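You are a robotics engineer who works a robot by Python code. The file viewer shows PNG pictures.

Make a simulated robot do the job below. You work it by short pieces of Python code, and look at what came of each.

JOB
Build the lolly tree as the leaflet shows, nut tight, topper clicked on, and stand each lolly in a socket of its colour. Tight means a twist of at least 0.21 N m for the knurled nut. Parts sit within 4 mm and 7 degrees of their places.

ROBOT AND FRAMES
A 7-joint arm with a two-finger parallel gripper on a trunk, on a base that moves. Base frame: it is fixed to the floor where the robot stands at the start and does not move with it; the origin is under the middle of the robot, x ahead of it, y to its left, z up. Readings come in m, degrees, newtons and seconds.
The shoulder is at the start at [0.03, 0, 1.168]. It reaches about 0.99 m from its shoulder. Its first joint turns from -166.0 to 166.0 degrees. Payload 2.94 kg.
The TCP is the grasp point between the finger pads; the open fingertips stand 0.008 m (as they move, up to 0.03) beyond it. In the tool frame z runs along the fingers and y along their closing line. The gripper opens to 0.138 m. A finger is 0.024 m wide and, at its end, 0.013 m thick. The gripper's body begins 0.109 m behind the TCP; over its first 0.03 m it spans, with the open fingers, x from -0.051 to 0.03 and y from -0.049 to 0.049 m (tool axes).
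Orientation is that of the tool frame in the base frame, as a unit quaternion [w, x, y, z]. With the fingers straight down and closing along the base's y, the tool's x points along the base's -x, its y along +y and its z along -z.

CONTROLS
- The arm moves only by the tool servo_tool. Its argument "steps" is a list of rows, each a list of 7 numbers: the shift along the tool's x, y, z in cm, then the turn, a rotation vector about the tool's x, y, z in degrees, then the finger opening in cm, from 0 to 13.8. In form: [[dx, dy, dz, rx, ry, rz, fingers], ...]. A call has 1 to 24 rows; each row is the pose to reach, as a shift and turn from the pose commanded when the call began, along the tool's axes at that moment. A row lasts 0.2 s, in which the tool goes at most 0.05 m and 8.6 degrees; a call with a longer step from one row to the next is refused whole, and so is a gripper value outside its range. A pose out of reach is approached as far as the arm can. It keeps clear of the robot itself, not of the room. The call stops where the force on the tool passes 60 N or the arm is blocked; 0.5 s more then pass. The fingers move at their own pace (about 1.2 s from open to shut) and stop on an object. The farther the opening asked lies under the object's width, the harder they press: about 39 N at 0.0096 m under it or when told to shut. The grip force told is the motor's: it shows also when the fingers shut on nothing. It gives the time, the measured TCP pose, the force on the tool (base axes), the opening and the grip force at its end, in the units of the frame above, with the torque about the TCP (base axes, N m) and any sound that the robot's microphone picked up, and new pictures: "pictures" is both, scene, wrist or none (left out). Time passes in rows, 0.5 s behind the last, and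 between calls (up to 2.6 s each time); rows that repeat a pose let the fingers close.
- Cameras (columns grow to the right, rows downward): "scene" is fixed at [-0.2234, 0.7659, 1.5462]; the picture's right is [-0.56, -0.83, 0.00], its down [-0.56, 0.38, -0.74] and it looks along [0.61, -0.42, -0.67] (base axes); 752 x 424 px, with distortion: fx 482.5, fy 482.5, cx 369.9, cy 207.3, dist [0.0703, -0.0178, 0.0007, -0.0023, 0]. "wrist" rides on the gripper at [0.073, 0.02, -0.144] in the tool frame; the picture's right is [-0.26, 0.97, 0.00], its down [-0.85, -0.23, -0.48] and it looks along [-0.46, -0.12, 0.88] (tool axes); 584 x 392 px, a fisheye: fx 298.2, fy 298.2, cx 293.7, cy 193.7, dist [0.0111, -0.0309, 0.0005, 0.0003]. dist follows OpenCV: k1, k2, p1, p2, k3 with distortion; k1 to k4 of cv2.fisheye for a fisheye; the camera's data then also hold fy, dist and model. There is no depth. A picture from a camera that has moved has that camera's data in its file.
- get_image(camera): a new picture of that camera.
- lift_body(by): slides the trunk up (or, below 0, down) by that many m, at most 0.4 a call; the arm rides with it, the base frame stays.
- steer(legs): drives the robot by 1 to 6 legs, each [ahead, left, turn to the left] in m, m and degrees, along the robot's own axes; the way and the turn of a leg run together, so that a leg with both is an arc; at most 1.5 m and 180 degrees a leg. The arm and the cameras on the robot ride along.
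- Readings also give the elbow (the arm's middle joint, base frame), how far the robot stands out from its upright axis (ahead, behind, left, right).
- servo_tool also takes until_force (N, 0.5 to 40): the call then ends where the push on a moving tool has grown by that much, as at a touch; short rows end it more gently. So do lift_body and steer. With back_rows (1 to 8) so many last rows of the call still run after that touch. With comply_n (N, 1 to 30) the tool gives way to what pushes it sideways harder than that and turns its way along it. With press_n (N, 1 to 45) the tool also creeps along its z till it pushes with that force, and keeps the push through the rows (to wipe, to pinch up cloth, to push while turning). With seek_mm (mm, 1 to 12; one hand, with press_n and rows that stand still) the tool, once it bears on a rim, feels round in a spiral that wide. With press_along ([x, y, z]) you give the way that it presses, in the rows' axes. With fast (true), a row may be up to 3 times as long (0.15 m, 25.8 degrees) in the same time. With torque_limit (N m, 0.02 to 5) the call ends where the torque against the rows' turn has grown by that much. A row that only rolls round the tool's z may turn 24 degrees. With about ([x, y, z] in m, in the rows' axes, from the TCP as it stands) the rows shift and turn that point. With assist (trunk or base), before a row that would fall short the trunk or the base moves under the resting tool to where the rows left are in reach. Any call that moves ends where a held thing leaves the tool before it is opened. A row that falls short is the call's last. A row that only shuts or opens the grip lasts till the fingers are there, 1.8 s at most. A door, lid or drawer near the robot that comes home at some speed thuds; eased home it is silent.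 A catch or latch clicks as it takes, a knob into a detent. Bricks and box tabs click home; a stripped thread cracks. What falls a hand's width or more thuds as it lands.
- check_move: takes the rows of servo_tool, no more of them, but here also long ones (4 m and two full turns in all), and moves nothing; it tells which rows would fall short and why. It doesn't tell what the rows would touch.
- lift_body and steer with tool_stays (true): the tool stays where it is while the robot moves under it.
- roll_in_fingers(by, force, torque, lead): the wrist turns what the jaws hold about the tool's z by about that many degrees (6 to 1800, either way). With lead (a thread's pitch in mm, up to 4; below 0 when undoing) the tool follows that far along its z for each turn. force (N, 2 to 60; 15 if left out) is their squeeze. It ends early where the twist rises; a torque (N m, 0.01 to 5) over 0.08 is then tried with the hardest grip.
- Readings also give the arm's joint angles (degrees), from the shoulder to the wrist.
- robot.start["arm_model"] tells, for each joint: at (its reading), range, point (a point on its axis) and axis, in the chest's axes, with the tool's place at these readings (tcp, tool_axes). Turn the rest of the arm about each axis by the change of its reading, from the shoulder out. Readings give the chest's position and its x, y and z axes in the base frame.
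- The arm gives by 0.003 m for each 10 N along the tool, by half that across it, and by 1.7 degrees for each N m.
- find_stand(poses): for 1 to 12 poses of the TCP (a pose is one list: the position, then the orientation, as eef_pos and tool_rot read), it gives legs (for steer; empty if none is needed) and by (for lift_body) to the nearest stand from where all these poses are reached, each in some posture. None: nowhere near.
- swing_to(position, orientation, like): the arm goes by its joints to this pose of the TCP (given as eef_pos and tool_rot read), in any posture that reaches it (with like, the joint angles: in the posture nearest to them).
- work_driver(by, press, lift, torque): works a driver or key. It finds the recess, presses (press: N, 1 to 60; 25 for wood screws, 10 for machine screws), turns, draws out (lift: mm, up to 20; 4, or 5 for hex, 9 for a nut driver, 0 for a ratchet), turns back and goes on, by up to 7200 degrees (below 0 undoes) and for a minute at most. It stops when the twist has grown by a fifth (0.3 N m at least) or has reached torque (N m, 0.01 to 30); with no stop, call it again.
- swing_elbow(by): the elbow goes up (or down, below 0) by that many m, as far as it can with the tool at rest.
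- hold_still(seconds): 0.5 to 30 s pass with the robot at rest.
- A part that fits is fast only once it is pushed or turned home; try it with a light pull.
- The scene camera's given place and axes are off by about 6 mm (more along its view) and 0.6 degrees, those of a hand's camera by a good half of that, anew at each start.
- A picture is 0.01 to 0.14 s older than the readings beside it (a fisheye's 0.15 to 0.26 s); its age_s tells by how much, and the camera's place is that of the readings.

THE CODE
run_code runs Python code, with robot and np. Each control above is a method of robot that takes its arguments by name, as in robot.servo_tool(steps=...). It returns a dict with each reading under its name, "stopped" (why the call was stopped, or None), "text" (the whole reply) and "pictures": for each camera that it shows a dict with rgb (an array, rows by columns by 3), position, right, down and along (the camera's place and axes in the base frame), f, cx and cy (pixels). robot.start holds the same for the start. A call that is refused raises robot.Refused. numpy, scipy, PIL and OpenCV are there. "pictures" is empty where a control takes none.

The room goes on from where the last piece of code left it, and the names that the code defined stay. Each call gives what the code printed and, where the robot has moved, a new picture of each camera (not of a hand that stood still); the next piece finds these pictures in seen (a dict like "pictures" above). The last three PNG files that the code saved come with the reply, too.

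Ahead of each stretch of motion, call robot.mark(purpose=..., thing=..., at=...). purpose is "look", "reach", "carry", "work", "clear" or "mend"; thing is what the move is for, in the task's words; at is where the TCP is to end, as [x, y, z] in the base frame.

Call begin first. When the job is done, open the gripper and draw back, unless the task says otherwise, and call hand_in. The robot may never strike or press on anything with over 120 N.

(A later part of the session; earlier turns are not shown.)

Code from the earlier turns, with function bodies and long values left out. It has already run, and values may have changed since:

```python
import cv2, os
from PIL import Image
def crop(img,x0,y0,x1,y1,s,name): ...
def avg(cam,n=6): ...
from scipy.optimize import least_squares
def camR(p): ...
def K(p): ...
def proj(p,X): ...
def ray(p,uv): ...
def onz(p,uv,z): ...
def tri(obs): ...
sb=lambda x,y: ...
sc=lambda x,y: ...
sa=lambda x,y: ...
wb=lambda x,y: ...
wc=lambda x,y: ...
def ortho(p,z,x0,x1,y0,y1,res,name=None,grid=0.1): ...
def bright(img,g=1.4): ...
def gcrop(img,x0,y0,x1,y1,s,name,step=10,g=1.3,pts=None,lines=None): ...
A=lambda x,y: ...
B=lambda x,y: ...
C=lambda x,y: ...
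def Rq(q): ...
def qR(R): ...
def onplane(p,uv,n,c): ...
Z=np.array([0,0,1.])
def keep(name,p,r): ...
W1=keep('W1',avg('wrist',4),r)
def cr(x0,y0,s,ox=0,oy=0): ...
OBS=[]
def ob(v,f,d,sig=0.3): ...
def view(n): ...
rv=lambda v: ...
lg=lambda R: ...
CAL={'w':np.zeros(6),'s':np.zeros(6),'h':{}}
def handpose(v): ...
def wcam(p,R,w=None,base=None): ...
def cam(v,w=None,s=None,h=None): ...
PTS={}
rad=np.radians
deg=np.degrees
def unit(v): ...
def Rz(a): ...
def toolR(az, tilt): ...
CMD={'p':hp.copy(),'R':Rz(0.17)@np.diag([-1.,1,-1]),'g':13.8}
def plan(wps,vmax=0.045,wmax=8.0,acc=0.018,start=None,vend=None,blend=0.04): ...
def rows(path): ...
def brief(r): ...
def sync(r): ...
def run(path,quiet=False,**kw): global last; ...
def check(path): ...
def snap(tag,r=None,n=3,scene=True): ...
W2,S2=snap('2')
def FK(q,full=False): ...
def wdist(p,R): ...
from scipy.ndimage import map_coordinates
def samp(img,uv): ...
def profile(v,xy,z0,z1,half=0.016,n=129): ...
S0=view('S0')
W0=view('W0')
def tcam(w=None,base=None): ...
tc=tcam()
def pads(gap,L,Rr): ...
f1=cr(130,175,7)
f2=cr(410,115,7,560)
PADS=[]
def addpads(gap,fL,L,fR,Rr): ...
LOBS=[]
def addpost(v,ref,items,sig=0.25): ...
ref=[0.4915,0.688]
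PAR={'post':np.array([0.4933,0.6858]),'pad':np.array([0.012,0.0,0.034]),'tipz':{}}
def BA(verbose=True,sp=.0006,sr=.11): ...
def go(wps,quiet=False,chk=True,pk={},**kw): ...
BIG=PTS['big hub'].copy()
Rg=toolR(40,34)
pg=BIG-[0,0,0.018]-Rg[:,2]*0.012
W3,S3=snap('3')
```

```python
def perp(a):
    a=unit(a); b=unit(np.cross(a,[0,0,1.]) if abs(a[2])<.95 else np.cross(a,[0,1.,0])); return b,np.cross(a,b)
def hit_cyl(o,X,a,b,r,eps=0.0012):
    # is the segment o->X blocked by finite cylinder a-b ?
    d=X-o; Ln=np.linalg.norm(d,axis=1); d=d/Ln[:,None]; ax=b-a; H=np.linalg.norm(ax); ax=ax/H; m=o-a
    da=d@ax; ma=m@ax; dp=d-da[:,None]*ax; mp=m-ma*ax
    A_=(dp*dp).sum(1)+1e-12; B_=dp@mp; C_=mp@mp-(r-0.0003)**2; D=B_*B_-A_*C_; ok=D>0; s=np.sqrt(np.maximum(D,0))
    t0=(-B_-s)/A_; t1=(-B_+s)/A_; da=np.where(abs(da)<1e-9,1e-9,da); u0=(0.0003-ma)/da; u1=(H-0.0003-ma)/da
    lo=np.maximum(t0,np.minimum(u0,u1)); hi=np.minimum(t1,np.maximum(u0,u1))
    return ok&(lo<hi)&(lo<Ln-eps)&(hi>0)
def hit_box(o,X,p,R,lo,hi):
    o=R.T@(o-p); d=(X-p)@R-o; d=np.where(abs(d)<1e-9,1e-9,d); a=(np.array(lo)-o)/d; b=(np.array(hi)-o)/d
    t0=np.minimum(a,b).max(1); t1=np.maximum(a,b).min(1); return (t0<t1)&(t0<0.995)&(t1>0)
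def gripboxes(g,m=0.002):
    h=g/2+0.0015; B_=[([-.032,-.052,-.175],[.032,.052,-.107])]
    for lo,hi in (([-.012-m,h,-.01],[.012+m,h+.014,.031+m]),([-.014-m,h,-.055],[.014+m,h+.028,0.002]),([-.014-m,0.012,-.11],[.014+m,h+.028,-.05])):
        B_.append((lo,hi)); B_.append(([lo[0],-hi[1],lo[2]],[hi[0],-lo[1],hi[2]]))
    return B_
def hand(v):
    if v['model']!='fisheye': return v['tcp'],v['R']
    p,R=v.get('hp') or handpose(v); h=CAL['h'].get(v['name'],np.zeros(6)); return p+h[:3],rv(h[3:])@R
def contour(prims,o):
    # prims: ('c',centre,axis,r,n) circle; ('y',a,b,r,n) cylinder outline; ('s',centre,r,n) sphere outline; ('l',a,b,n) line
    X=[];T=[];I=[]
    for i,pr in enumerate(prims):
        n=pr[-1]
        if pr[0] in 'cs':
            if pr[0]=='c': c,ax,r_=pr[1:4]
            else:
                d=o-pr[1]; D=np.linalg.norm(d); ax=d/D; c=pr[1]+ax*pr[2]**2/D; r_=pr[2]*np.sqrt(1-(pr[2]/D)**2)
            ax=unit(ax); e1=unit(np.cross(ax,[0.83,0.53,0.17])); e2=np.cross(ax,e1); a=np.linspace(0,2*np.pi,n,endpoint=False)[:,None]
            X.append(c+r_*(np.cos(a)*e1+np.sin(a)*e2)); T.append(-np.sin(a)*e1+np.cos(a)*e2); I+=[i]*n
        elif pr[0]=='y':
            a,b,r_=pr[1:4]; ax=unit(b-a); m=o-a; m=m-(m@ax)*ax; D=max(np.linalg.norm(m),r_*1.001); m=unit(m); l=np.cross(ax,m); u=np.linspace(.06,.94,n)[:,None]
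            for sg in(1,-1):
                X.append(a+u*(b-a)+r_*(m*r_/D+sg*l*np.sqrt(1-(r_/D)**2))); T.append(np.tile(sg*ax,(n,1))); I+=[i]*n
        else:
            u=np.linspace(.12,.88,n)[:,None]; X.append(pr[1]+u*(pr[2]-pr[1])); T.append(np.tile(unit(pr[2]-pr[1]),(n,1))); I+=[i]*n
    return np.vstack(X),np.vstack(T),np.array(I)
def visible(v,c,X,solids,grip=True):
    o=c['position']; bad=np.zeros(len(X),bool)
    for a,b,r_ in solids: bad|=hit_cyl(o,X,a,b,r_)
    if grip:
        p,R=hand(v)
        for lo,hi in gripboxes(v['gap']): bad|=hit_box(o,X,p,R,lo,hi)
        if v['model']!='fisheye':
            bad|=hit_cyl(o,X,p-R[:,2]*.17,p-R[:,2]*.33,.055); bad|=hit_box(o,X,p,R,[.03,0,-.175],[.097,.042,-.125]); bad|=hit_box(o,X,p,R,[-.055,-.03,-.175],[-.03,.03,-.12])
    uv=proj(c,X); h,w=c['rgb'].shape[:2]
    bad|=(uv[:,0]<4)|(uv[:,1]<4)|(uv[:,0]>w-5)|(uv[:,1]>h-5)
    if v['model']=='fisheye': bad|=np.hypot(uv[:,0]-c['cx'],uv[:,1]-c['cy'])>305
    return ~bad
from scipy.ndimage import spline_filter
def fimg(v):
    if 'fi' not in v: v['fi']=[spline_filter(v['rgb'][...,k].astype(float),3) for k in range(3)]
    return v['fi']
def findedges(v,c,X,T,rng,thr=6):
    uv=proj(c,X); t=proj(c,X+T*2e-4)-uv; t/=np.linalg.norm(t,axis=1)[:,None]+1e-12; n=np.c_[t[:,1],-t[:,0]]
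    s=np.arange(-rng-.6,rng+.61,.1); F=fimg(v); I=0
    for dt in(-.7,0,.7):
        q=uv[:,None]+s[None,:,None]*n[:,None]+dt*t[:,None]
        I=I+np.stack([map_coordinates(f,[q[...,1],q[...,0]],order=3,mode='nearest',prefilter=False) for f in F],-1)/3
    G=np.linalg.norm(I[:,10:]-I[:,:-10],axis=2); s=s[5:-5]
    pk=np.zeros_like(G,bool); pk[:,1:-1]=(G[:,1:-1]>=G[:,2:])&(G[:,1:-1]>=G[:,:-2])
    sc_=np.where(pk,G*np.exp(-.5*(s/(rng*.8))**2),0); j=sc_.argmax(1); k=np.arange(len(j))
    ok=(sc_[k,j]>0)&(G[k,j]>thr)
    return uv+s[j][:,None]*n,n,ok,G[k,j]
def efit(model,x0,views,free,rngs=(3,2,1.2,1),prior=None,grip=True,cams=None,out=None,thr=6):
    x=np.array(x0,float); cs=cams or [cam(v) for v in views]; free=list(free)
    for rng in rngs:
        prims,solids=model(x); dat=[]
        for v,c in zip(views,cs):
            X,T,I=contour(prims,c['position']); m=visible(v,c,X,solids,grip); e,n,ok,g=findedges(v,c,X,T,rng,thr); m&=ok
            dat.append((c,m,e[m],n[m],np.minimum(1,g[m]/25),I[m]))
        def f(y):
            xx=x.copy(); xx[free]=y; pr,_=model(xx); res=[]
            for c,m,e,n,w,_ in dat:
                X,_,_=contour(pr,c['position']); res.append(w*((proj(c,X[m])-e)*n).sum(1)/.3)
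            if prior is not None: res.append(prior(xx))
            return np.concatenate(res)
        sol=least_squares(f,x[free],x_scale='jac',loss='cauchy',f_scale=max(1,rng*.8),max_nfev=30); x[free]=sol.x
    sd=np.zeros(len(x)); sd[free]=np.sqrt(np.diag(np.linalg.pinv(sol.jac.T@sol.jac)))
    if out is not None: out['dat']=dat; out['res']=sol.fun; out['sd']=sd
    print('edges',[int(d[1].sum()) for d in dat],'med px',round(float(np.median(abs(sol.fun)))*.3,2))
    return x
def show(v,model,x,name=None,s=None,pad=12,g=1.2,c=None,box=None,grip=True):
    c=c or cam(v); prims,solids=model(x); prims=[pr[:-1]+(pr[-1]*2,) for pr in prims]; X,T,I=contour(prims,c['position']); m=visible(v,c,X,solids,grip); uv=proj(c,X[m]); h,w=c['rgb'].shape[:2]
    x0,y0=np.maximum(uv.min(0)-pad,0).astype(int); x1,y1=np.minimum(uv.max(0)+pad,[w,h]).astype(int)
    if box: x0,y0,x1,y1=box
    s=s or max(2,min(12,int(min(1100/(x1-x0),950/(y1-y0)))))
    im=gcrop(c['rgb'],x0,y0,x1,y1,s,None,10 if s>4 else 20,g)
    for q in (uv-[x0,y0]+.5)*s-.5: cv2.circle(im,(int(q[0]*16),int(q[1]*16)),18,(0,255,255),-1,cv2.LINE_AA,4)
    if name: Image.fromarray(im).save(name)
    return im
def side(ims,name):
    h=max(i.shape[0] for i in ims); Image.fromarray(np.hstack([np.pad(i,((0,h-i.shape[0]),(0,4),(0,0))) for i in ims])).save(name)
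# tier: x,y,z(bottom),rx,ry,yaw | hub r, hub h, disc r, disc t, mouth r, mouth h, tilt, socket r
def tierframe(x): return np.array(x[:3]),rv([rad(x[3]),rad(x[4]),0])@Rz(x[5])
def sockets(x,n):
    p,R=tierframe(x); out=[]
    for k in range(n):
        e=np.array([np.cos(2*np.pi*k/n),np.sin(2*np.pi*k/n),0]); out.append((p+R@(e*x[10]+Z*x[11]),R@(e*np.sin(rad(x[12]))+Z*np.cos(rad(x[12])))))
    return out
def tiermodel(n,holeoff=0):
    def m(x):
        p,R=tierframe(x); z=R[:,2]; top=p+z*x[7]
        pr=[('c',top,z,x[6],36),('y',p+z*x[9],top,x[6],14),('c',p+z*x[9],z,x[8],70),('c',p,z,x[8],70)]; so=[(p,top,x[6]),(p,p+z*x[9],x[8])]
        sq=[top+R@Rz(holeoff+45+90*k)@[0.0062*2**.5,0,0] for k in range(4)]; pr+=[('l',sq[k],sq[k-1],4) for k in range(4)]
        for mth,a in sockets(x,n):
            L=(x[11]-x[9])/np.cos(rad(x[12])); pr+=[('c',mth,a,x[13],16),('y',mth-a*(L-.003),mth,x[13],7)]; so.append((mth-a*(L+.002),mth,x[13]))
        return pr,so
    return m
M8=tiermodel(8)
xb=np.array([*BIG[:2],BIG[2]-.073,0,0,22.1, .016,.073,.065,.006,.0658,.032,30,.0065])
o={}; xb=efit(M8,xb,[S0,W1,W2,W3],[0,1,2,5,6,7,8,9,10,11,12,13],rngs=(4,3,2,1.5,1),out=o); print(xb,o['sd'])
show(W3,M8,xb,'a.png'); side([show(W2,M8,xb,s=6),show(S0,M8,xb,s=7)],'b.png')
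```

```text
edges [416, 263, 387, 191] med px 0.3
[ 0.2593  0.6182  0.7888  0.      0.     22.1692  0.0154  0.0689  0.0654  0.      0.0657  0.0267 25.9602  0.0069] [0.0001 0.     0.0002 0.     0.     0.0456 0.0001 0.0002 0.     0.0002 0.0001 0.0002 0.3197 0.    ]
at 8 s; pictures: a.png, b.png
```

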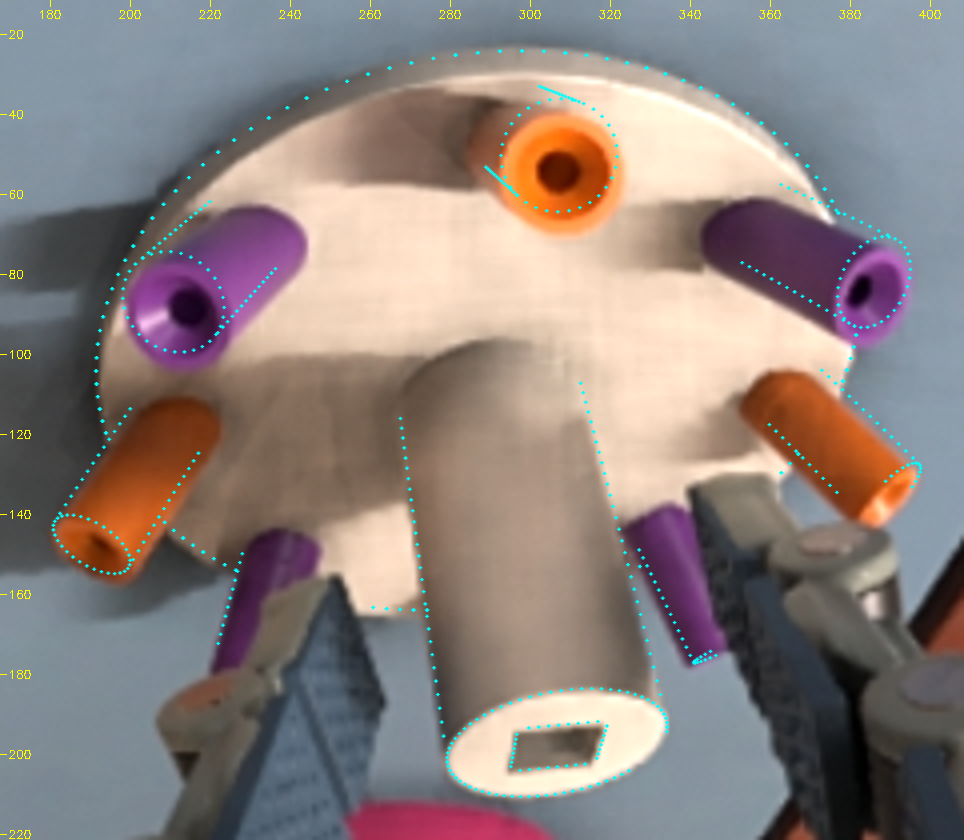

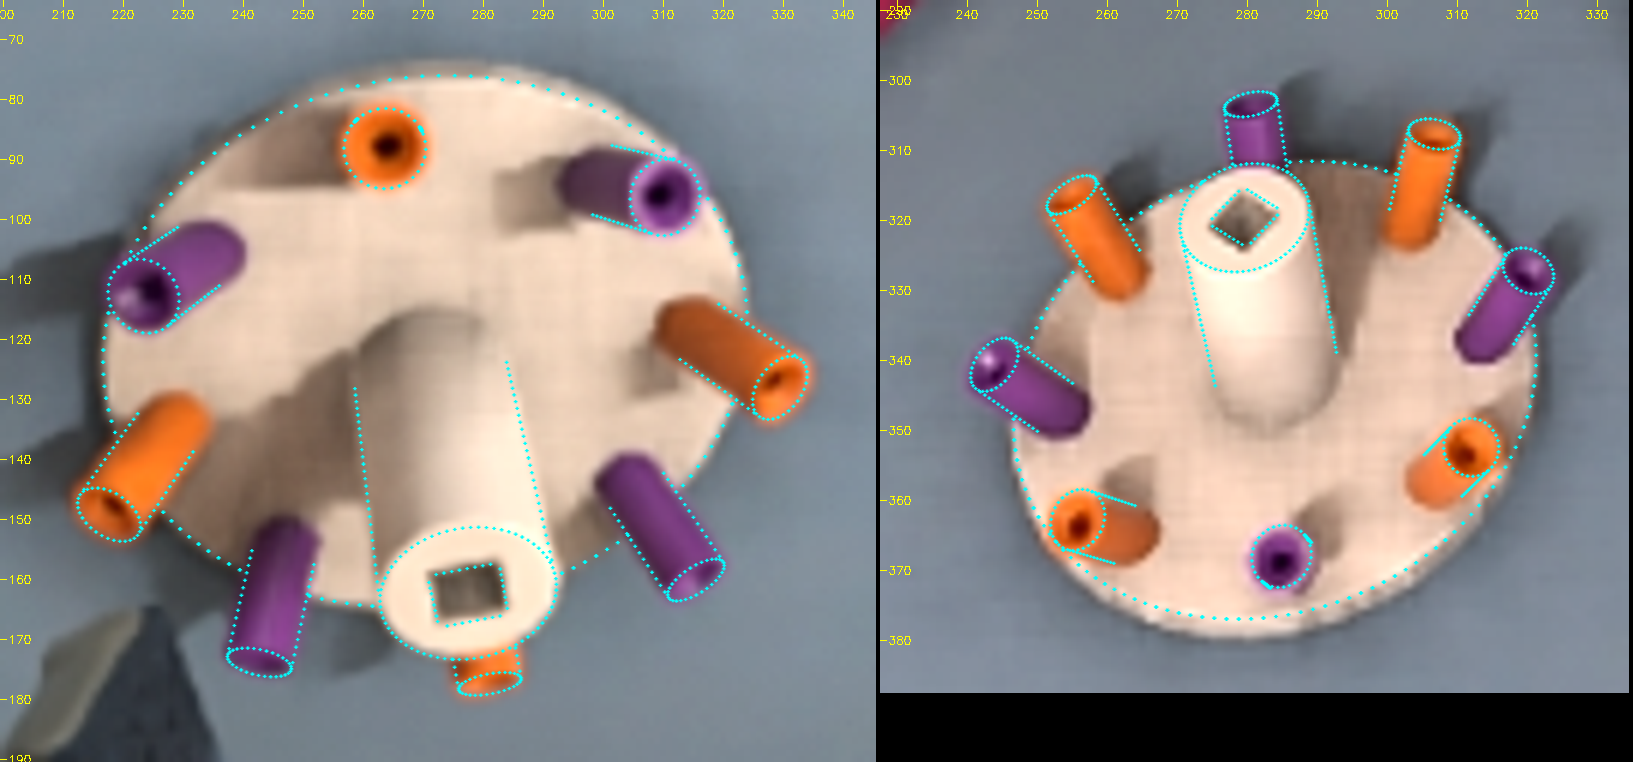

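```python
f=cr(150,30,4)
ob('W3',f,{'b4':(633,103),'b3':(945,226),'b2':(961,426),'b6':(166,480),'b5':(252,245),'big hub':(628,672)})
ob('W3',cr(0,0,1),{'red hub':(25.5,159.5),'leaf bl':(93,215)},1.0)
addpads(0.0501,f,[(411,503),(458,632),None,None],f,[(758,418),None,None,None])
def postoff(v,z0,z1,ref):
    s,I,az=profile(v,ref,z0,z1,0.016,257); m=I.mean(0); G=np.linalg.norm(np.gradient(m,axis=0),axis=1)
    a=np.where((s<-.003)&(s>-.012))[0]; b=np.where((s>.003)&(s<.012))[0]; sa_,sb_=s[a[G[a].argmax()]],s[b[G[b].argmax()]]
    return (sa_+sb_)/2,sb_-sa_,az
ref=PAR['post'].copy()
o1=postoff(W3,0.83,0.86,ref); o2=postoff(W3,0.87,0.905,ref); print(o1,o2)
addpost(W3,ref,[(0.845,o1[0]),(0.89,o2[0])])
BA(); print(PTS['big hub'],PTS['post tip'],PTS['red hub'],PTS['leaf bl']); print({k:np.round(np.r_[v[:3]*1e3,deg(v[3:])],2) for k,v in CAL['h'].items()})
BIG=PTS['big hub'].copy()
xb=np.array([*BIG[:2],BIG[2]-.075,0,0,22.1, .0155,.075,.065,.005,.0655,.033,27,.007])
o={}; xb=efit(M8,xb,[S0,W1,W2,W3],[0,1,2,5,6,7,8,9,10,11,12,13],rngs=(2,1.5,1,1),out=o); print(xb,o['sd'])
show(W3,M8,xb,'a.png'); side([show(W2,M8,xb,s=6),show(S0,M8,xb,s=7)],'b.png')
```

```text
(np.float64(-0.0005000000000000004), np.float64(0.0155), np.float64(22.307082450338775)) (np.float64(-0.00037500000000000033), np.float64(0.01575), np.float64(22.307082450338775))
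wrist mm [-1.8251 -4.2651 -3.5417] deg [ 0.235  -0.0496  0.1134] sd [0.5148 0.4006 1.6222] [0.103  0.148  0.0828]
scene mm [-2.6452 -4.4837  4.5299] deg [ 0.0565 -0.0964  0.0535] sd [2.376  2.243  3.1376]
post [0.4961 0.6833] [1.5032 0.9983] pad [0.012  0.0029 0.0353] {0.0881: np.float64(0.027163132842274666), 0.1379: np.float64(0.008683929221528889), 0.0501: np.float64(0.029279951457621942)}
rms px 0.3817142120929591 [('W0', 'big hub', [-1.1, 0.1]), ('W1', 'red hub', [-0.2, 0.9]), ('pad', (0.0881, -1, 1, 0), [-1.0, -0.1]), ('pad', (0.0881, -1, -1, 0), [-1.5, 0.2]), ('pad', (0.0881, 1, 1, 0), [0.9, -0.3]), ('pad', (0.0881, 1, -1, 0), [1.0, -1.9]), ('pad', (0.0881, 1, 1, 1), [-0.9, 0.3]), ('pad', (0.1379, -1, -1, 0), [-1.5, -0.7]), ('pad', (0.1379, 1, -1, 0), [0.3, -1.1]), ('pad', (0.1379, 1, -1, 1), [-0.4, 1.1])]
[0.2601 0.6189 0.8569] [0.4962 0.6838 1.0193] [0.3035 0.4409 0.8251] [0.4661 0.4659 0.7849]
{'W0': array([-0.04, -0.04, -0.08, -0.02,  0.04,  0.02]), 'W1': array([ 0.4 ,  0.12,  0.11, -0.04, -0.08,  0.02]), 'W2': array([ 0.35,  0.19,  0.01,  0.08, -0.05, -0.17]), 'W3': array([-0.76, -0.21, -0.1 , -0.02, -0.01,  0.1 ])}
edges [395, 244, 361, 286] med px 0.26
[ 0.26    0.6186  0.7828  0.      0.     22.0016  0.0158  0.0746  0.0654  0.0076  0.0662  0.0334 28.1744  0.0073] [0.0001 0.     0.0002 0.     0.     0.0336 0.     0.0002 0.0001 0.0002 0.     0.0002 0.0195 0.    ]
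at 8 s; pictures: a.png, b.png
```

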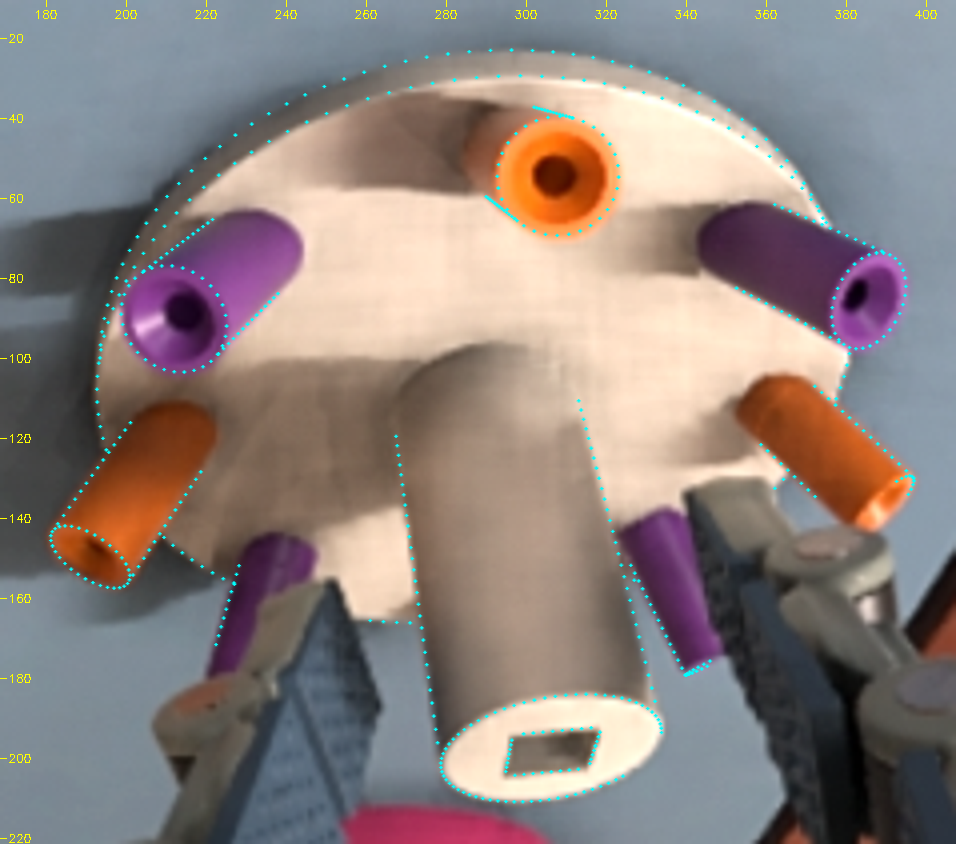

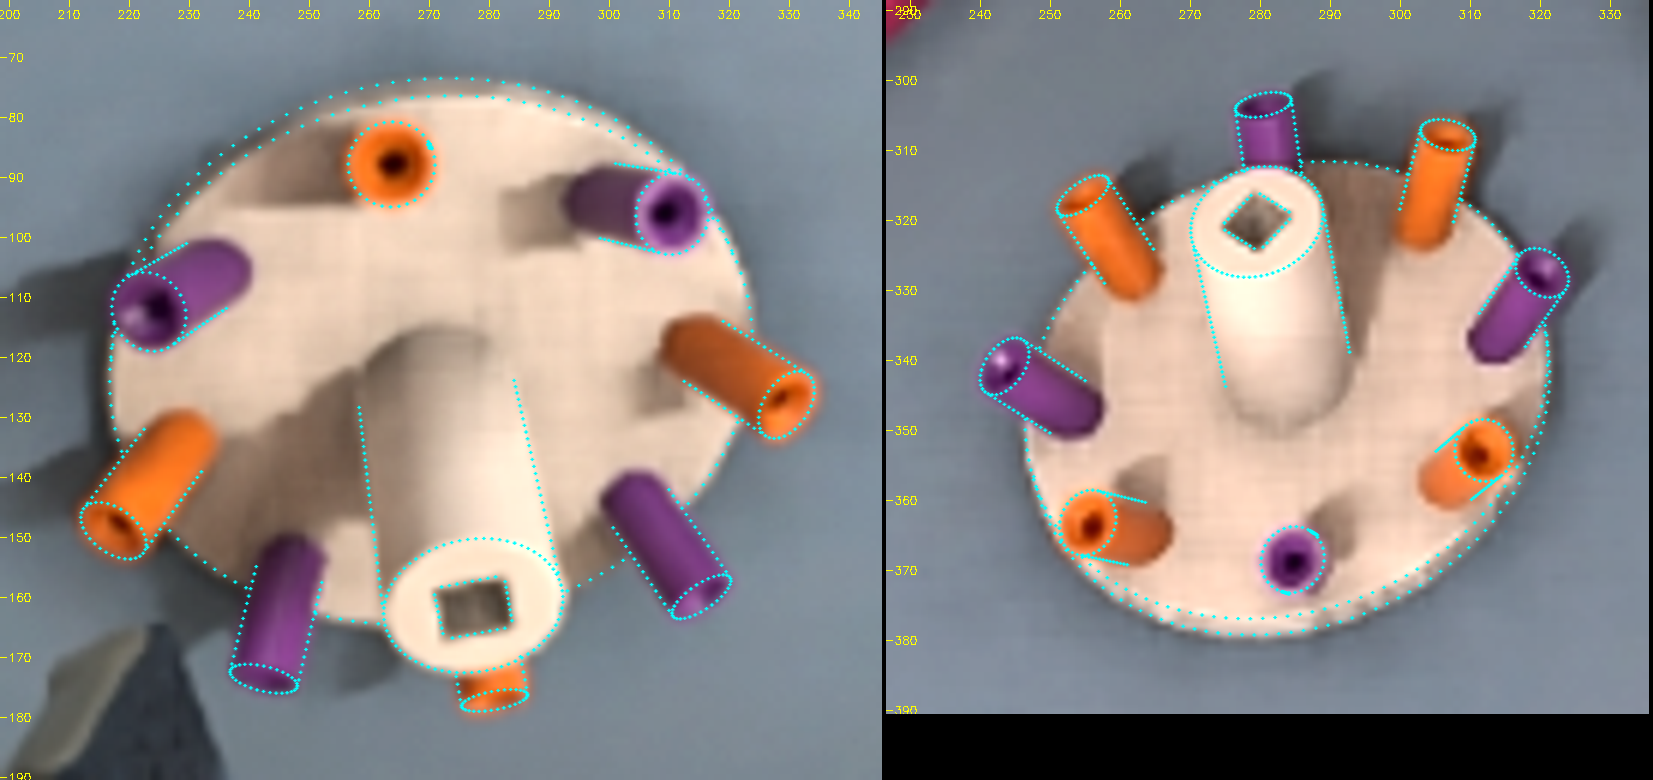

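```python
p,R=hand(W3); print('hub axis in tool',R.T@(np.r_[xb[:2],xb[2]+xb[7]-.018]-p)*1e3, 'hand-cmd',(p-CMD['p'])*1e3,deg(lg(R@CMD['R'].T)))
def grip(g,n=1,**kw): return run([(CMD['p'],CMD['R'],g)]*n,**kw)
r=grip(2.0)
W4,S4=snap('4')
def inhand_tier(v,M,xs,pT,RT,rngs=(5,3,2,1.2,1),free=(0,1,2,3,4,5)):
    # fit the tier in a frame tied to the hand: the hand is taken at its commanded pose
    p,R=v['cmd']; vv=dict(v); vv['hp']=(p,R); vv['name']='none'; x=xs.copy(); x[:3]=p+R@pT
    Rw=R@RT; z=Rw[:,2]; x[3],x[4]=deg(-z[1]),deg(z[0]); Ry=rv([rad(x[3]),rad(x[4]),0]).T@Rw; x[5]=deg(np.arctan2(Ry[1,0],Ry[0,0]))
    o={}; x=efit(M,x,[vv],free,rngs=rngs,out=o); pw,Rw=tierframe(x); print('fit',x[:6],'sd',o['sd'][:6])
    return R.T@(pw-p),R.T@Rw,x,vv
pw,Rw=tierframe(xb); pT0,RT0=R.T@(pw-p),R.T@Rw
pT3,RT3,x3,vv=inhand_tier(W3,M8,xb,pT0,RT0,(1.5,1,1))
pT,RT,x4,vv=inhand_tier(W4,M8,xb,pT0,RT0); print(pT3*1e3,pT*1e3,deg(lg(RT@RT3.T)))
print('hub at the pads',(pT+RT[:,2]*(xb[7]-.018))*1e3,'axis',RT[:,2])
show(vv,M8,x4,'a.png')
```

```text
hub axis in tool [-0.1297  0.4644 13.4709] hand-cmd [ 0.6087 -0.883   1.9129] [ 0.2439 -0.0004 -0.2594]
t 8.4 stop None | pos [0.2557, 0.6146, 0.8501] err mm [1.8 0.4 1.5] deg [ 0.31  0.1  -0.27] | F [0.3, 0.4, 0.0] T [0.03, 0.02, 0.01] | gap 0.032 39.0 | q [-13.4, 46.9, 34.6, 142.4, -151.4, 44.0, 143.7] | chest z 1.17
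   >> mean force: [0.01, -0.1, -0.08]
   >> joints allow a turn about the tool's z of: [100.0, -340.0]
edges [293] med px 0.2
fit [ 0.2594  0.619   0.7806 -0.583   0.36   22.1653] sd [0.0001 0.0001 0.0001 0.0613 0.0653 0.0434]
edges [278] med px 0.2
fit [ 0.259   0.6191  0.7807 -0.5646  0.3064 22.2035] sd [0.0001 0.0001 0.0001 0.0572 0.0761 0.0466]
[31.8983  0.1483 60.4879] [32.1802  0.4489 60.2739] [-0.005  -0.0527 -0.043 ]
hub at the pads [ 0.0295  0.6817 13.6648] axis [-0.5678  0.0041 -0.8232]
at 8 s; pictures: scene, wrist, a.png
```

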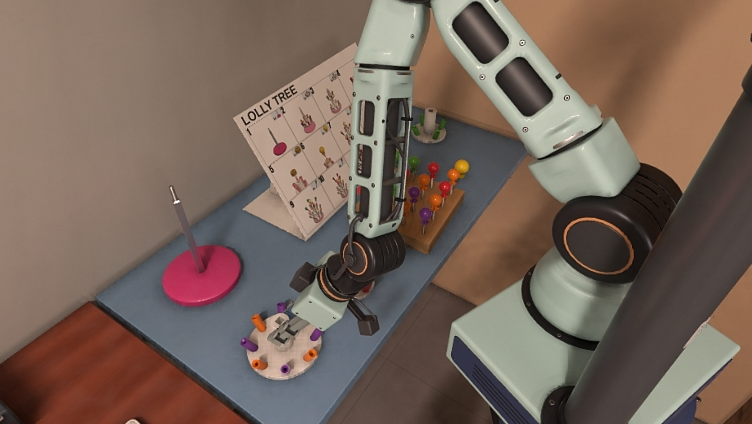

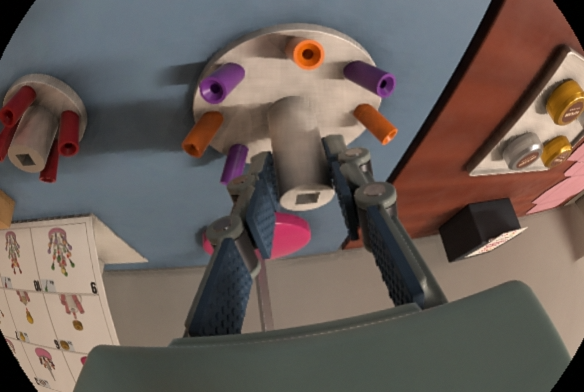

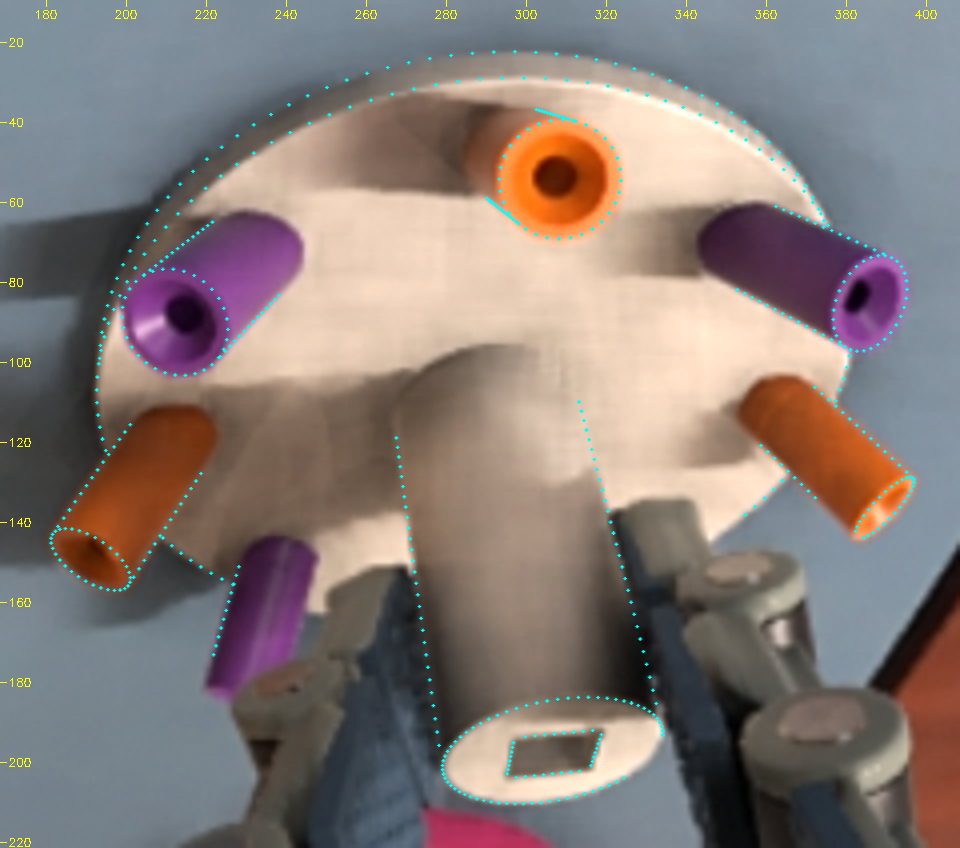

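```python
def nudge_cmd(r,k=0.6):
    CMD['p']=CMD['p']+k*(np.array(r['eef_pos'])-CMD['p']); CMD['R']=rv(k*lg(Rq(r['tool_rot'])@CMD['R'].T))@CMD['R']
p,R=hand(W3); CMD['p']=(p+np.array(r['eef_pos']))/2; CMD['R']=R
RT=R.T@Rz(22.1); pT=np.array([0.0,0.0,0.0136])-RT[:,2]*(xb[7]-.018)
def tool_for(pw,Rw): Rt=Rw@RT.T; return np.array(pw)-Rt@pT,Rt
POST=PAR['post'].copy(); YAW=0.5
p0_=CMD['p']+CMD['R']@pT; print(p0_)
w=[(*tool_for(p0_+[0.003,0.002,0.03],Rz(22.1)),2.0),(*tool_for([0.31,0.635,0.92],Rz(16)),2.0),(*tool_for([0.40,0.657,1.055],Rz(6)),2.0),(*tool_for([*POST,1.055],Rz(YAW)),2.0),(*tool_for([*POST,1.030],Rz(YAW)),2.0)]
path=plan(w); print(len(path),[round(float(wdist(p,R)),3) for p,R,g in path])
print(check(path+plan([(*tool_for([*POST,0.798],Rz(YAW)),2.0)],start=path[-1])))
```

```text
[0.2609 0.6189 0.7824]
12 [0.293, 0.292, 0.304, 0.322, 0.347, 0.379, 0.413, 0.449, 0.488, 0.527, 0.536, 0.533]
every row is in reach
at 8 s; pictures: scene, wrist
```

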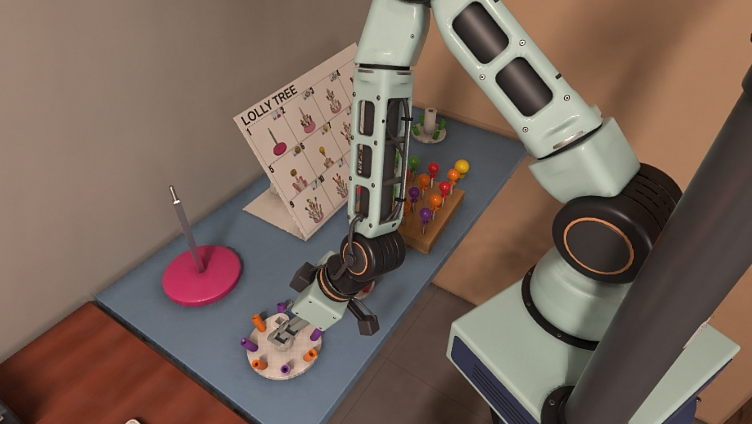

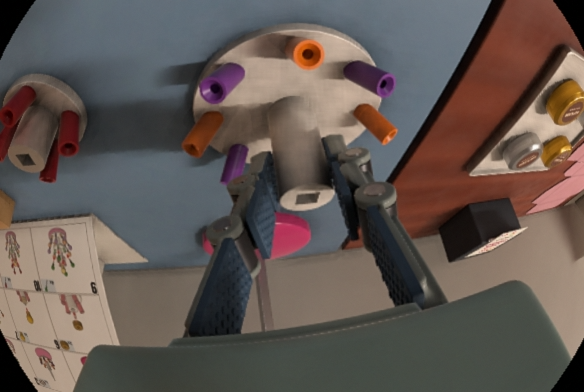

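```python
robot.mark(purpose='carry',thing='large tier',at=tool_for([*POST,0.798],Rz(YAW))[0].tolist())
r=go(w,pk=dict(vmax=0.04,acc=0.014))
W5,S5=snap('5')
pT5,RT5,x5,vv=inhand_tier(W5,M8,xb,pT0,RT0); print(pT5*1e3,deg(lg(RT5@RT3.T)))
p,R=hand(W5); print('hand-cmd',(p-CMD['p'])*1e3,deg(lg(R@CMD['R'].T)),'tier',p+R@pT,(FK(r['joint angles'])[0]-CMD['p'])*1e3)
gcrop(W5['rgb'],150,0,450,300,3,'a.png',20,1.2); gcrop(S5['rgb'],100,90,280,320,4,'b.png',20,1.2)
```

```text
t 11.6 stop None | pos [0.4882, 0.6801, 1.096] err mm [-0.7 -0.8 -1.9] deg [-0.32 -0.08  0.35] | F [0.0, -0.2, -1.9] T [-0.03, 0.03, 0.0] | gap 0.032 38.6 | q [-15.8, 29.8, 31.7, 94.7, -50.3, 35.9, 57.1] | chest z 1.1679
   >> joints allow a turn about the tool's z of: [200.0, -240.0]
edges [280] med px 0.19
fit [ 0.4956  0.6836  1.0298 -0.2912  0.3969  0.2791] sd [0.0001 0.     0.0001 0.058  0.0708 0.0467]
[32.2399  0.3235 60.4219] [ 0.1186 -0.0262 -0.048 ]
hand-cmd [-0.8192 -1.2674 -1.1493] [-0.2788 -0.0072  0.3032] tier [0.4953 0.6817 1.0288] [-0.9347 -1.2122  0.0117]
at 12 s; pictures: scene, wrist, a.png, b.png
```

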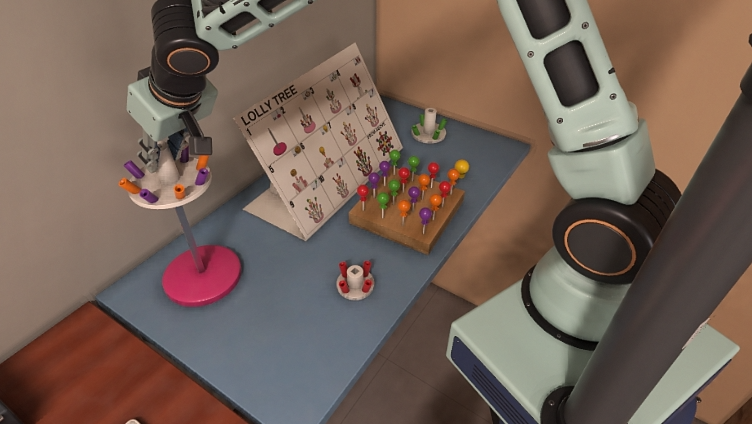

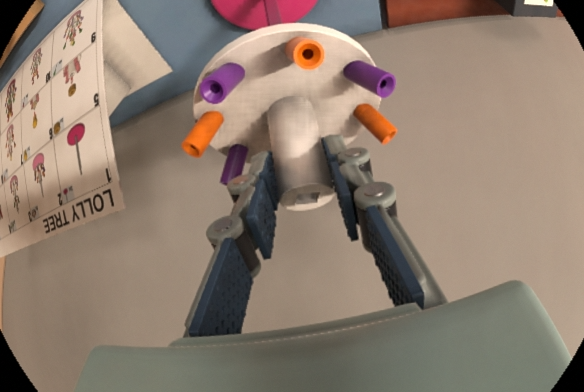

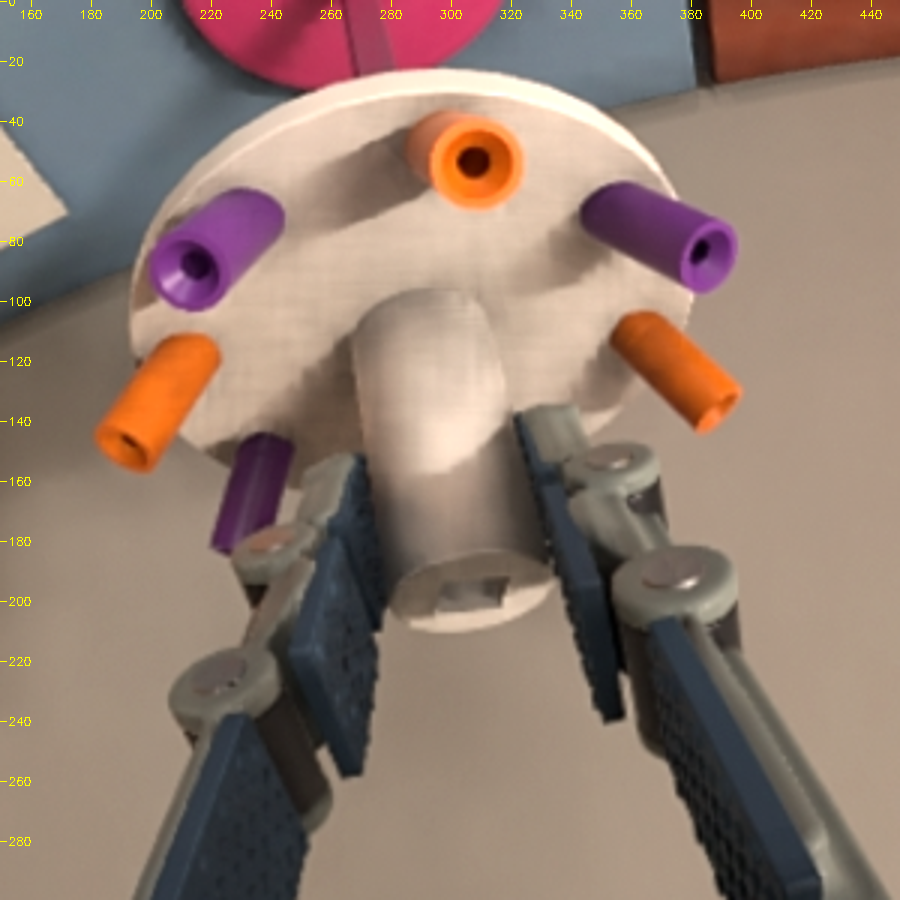

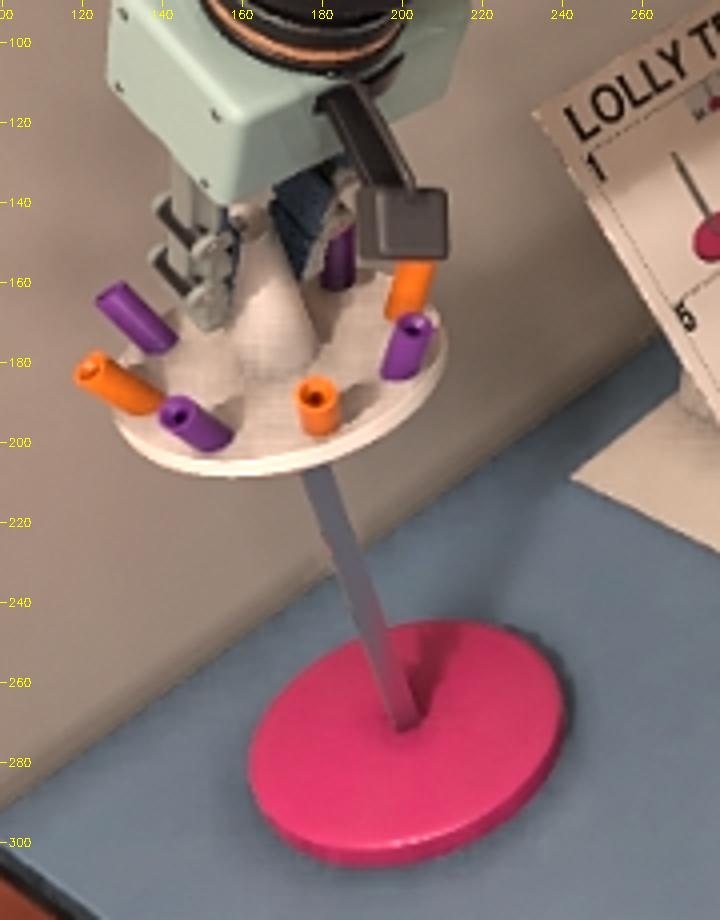

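```python
def basemodel(x):
    p=np.array([x[0],x[1],x[2]]); top=p+Z*x[4]
    pr=[('c',top,Z,x[3],90)]; so=[(p,top,x[3]),(top,p+Z*.205,.006)]
    return pr,so
def basemodel2(x):
    pr,so=basemodel(x); so=so+EXS; return pr,so
EXS=[]
xs=np.array([*POST,0.783,0.075,0.015]); o={}
xs=efit(basemodel,xs,[S0,W1,W2,W3],[0,1,3,4],rngs=(2.5,1.5,1),out=o); print('base',xs,o['sd'])
pw=p+R@pT; EXS=[(pw,pw+Z*.008,.066)]
o={}; x_=efit(basemodel2,xs,[W5],[0,1],rngs=(3,1.5,1),out=o); print('base in W5',x_,o['sd'])
print('post offset in W5',postoff(W5,0.803,0.835,POST))
for v in (S0,W1,W2,W3):
    EXS=[]; print(v['name'],efit(basemodel,xs,[v],[0,1],rngs=(1.5,1))[:2])
xt=xb.copy(); xt[:3]=pw; xt[5]=0.8; o={}
xt=efit(M8,xt,[S5],[0,1,5],rngs=(2.5,1.5,1),out=o); print('tier in S5',xt[:6],o['sd'][:6])
print('post tip',PTS['post tip'],'post',POST)
side([show(S5,M8,xt,s=7),show(S0,basemodel,xs,s=7)],'a.png')
```

```text
edges [87, 0, 43, 35] med px 0.19
base [0.4955 0.6835 0.783  0.0744 0.0147] [0.0003 0.0001 0.     0.0001 0.0003]
edges [23] med px 0.1
base in W5 [0.4918 0.6832 0.783  0.0744 0.0147] [0.0002 0.0002 0.     0.     0.    ]
post offset in W5 (np.float64(0.002874999999999999), np.float64(0.01525), np.float64(12.783553439159007))
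edges [87] med px 0.1
S0 [0.4954 0.6834]
numpy/_core/fromnumeric.py:3860: RuntimeWarning: Mean of empty slice.
  return _methods._mean(a, axis=axis, dtype=dtype,
numpy/_core/_methods.py:144: RuntimeWarning: invalid value encountered in scalar divide
  ret = ret.dtype.type(ret / rcount)
edges [0] med px nan
W1 [0.4955 0.6835]
edges [44] med px 0.17
W2 [0.4968 0.6844]
edges [34] med px 0.19
W3 [0.4937 0.6818]
edges [220] med px 0.22
tier in S5 [0.4935 0.6818 1.0288 0.     0.     0.8389] [0.0001 0.0001 0.     0.     0.     0.1207]
post tip [0.4962 0.6838 1.0193] post [0.4961 0.6833]
at 12 s; pictures: a.png
```

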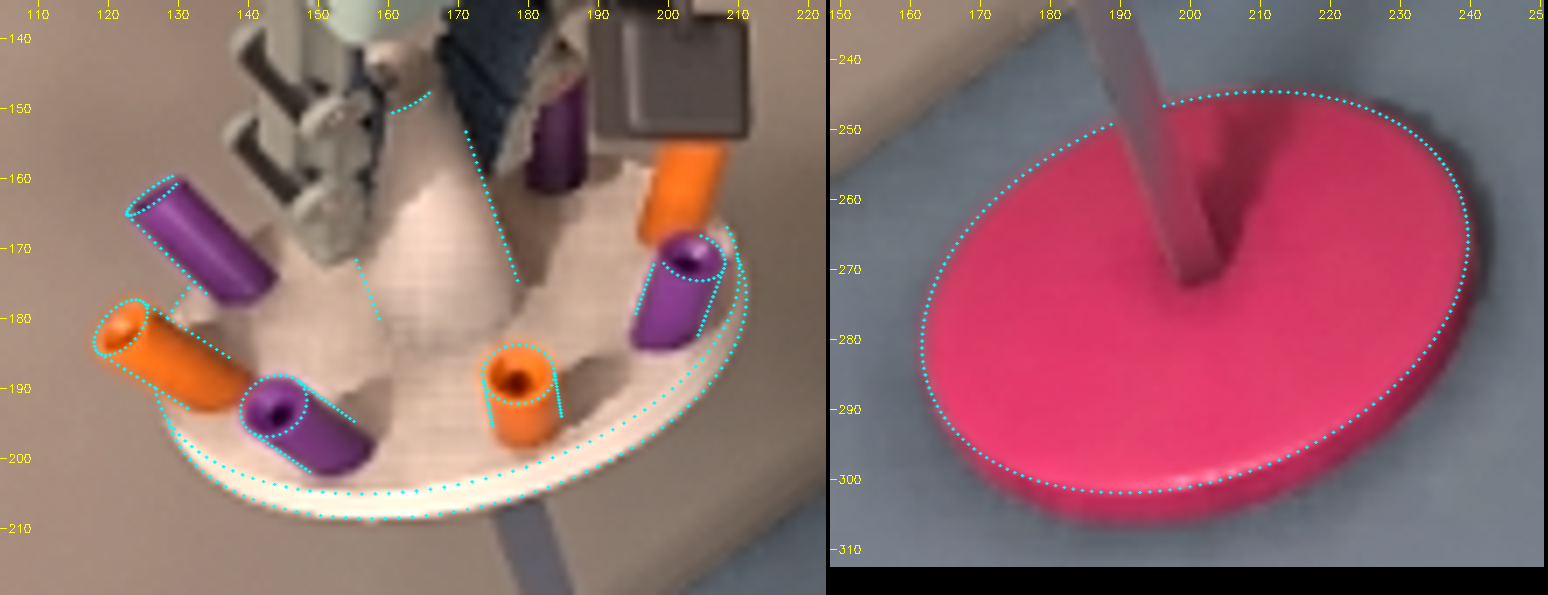

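```python
def line(dp,step=0.005,g=None,R=None):
    dp=np.array(dp,float); n=max(1,int(np.ceil(np.linalg.norm(dp)/step))); g=CMD['g'] if g is None else g
    return [(CMD['p']+dp*(i+1)/n,CMD['R'] if R is None else R,g) for i in range(n)]
Rc=rv(rad(np.array([0.25,0,-0.3])))@CMD['R']
pc=CMD['p']+[0.0005,0.0015,0]
path=[(pc-Z*d,Rc,2.0) for d in np.arange(0.005,0.0701,0.005)]
r=run(path,until_force=5)
p,R=np.array(r['eef_pos']),Rq(r['tool_rot']); print('tier',p+R@pT)
```

```text
t 14.8 stop None | pos [0.4899, 0.6841, 1.0265] err mm [ 0.5  1.7 -1.4] deg [-0.28 -0.14  0.13] | F [0.3, -0.1, -2.0] T [-0.07, 0.07, 0.0] | gap 0.032 38.6 | q [-20.4, 34.9, 25.6, 98.3, -61.5, 28.9, 70.2] | chest z 1.1684
   >> joints allow a turn about the tool's z of: [200.0, -250.0]
tier [0.4973 0.6865 0.9586]
at 15 s; pictures: scene, wrist
```

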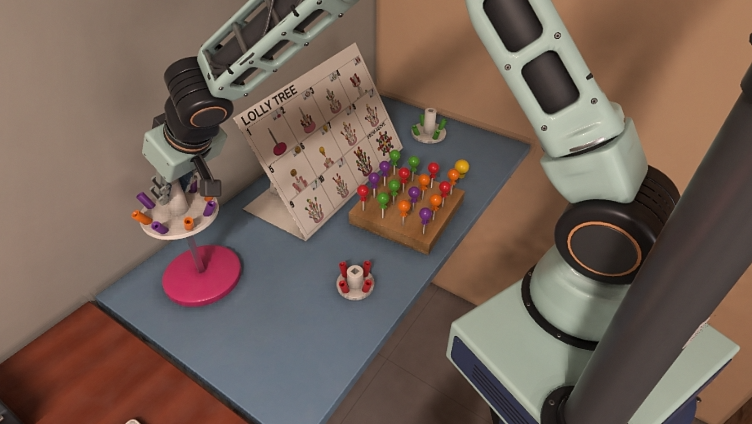

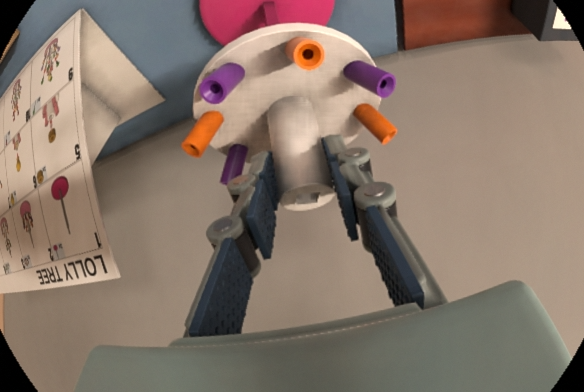

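```python
W6,S6=snap('6')
p,R=hand(W6); pw=p+R@pT; print('tier by readings',pw,(FK(r['joint angles'])[0]-CMD['p'])*1e3,(p-CMD['p'])*1e3)
xt=xb.copy(); xt[:3]=pw; xt[5]=0.6; xt=efit(M8,xt,[S6],[0,1,5],rngs=(2.5,1.5,1)); print('tier in S6',xt[:6])
EXS=[(pw,pw+Z*.008,.066)]
print('base S6',efit(basemodel2,xs,[S6],[0,1],rngs=(2,1.5,1))[:2],'W6',efit(basemodel2,xs,[W6],[0,1],rngs=(3,1.5,1))[:2])
pT6,RT6,x6,vv=inhand_tier(W6,M8,xb,pT0,RT0); print(pT6*1e3,deg(lg(RT6@RT5.T)))
```

```text
tier by readings [0.497  0.6849 0.9596] [-0.8029 -1.1168 -0.6851] [ 0.1153 -0.0026 -0.3855]
edges [192] med px 0.17
tier in S6 [0.4942 0.684  0.9596 0.     0.     0.1726]
edges [87] med px 0.1
edges [19] med px 0.19
base S6 [0.4954 0.6835] W6 [0.4931 0.6849]
edges [279] med px 0.19
fit [ 0.4959  0.6853  0.9598 -0.1125  0.6231 -0.0184] sd [0.0001 0.     0.0001 0.0542 0.0681 0.0429]
[32.4024  0.3052 60.2807] [ 0.0006  0.237  -0.0005]
at 15 s; pictures: none, as the robot has not moved
```

```python
r=run(line([0,-0.0005,-0.167],0.008),until_force=6)
p,R=np.array(r['eef_pos']),Rq(r['tool_rot']); print('tier',p+R@pT)
W7,S7=snap('7'); gcrop(W7['rgb'],120,0,470,340,3,'a.png',20,1.2); gcrop(S7['rgb'],130,150,290,320,5,'b.png',20,1.2)
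```

```text
t 22.0 stop stopped in row 21: the force on the tool changed by as much as was asked; the commanded pose now lies on the row's line, as far along as the tool got | pos [0.4892, 0.6817, 0.8711] err mm [-0.2 -0.2 10.2] deg [-0.14 -0.12  0.06] | F [0.2, 1.5, -1.3] T [0.0, 0.0, 0.02] | gap 0.032 38.5 | q [-34.8, 50.0, 6.1, 98.6, -96.4, 15.5, 111.6] | chest z 1.1688
   >> joints allow a turn about the tool's z of: [60.0, -360.0]
   >> stopped in row 21: the force on the tool changed by as much as was asked; the commanded pose now lies on the row's line, as far along as the tool got
tier [0.4966 0.6842 0.8032]
at 22 s; pictures: scene, wrist, a.png, b.png
```

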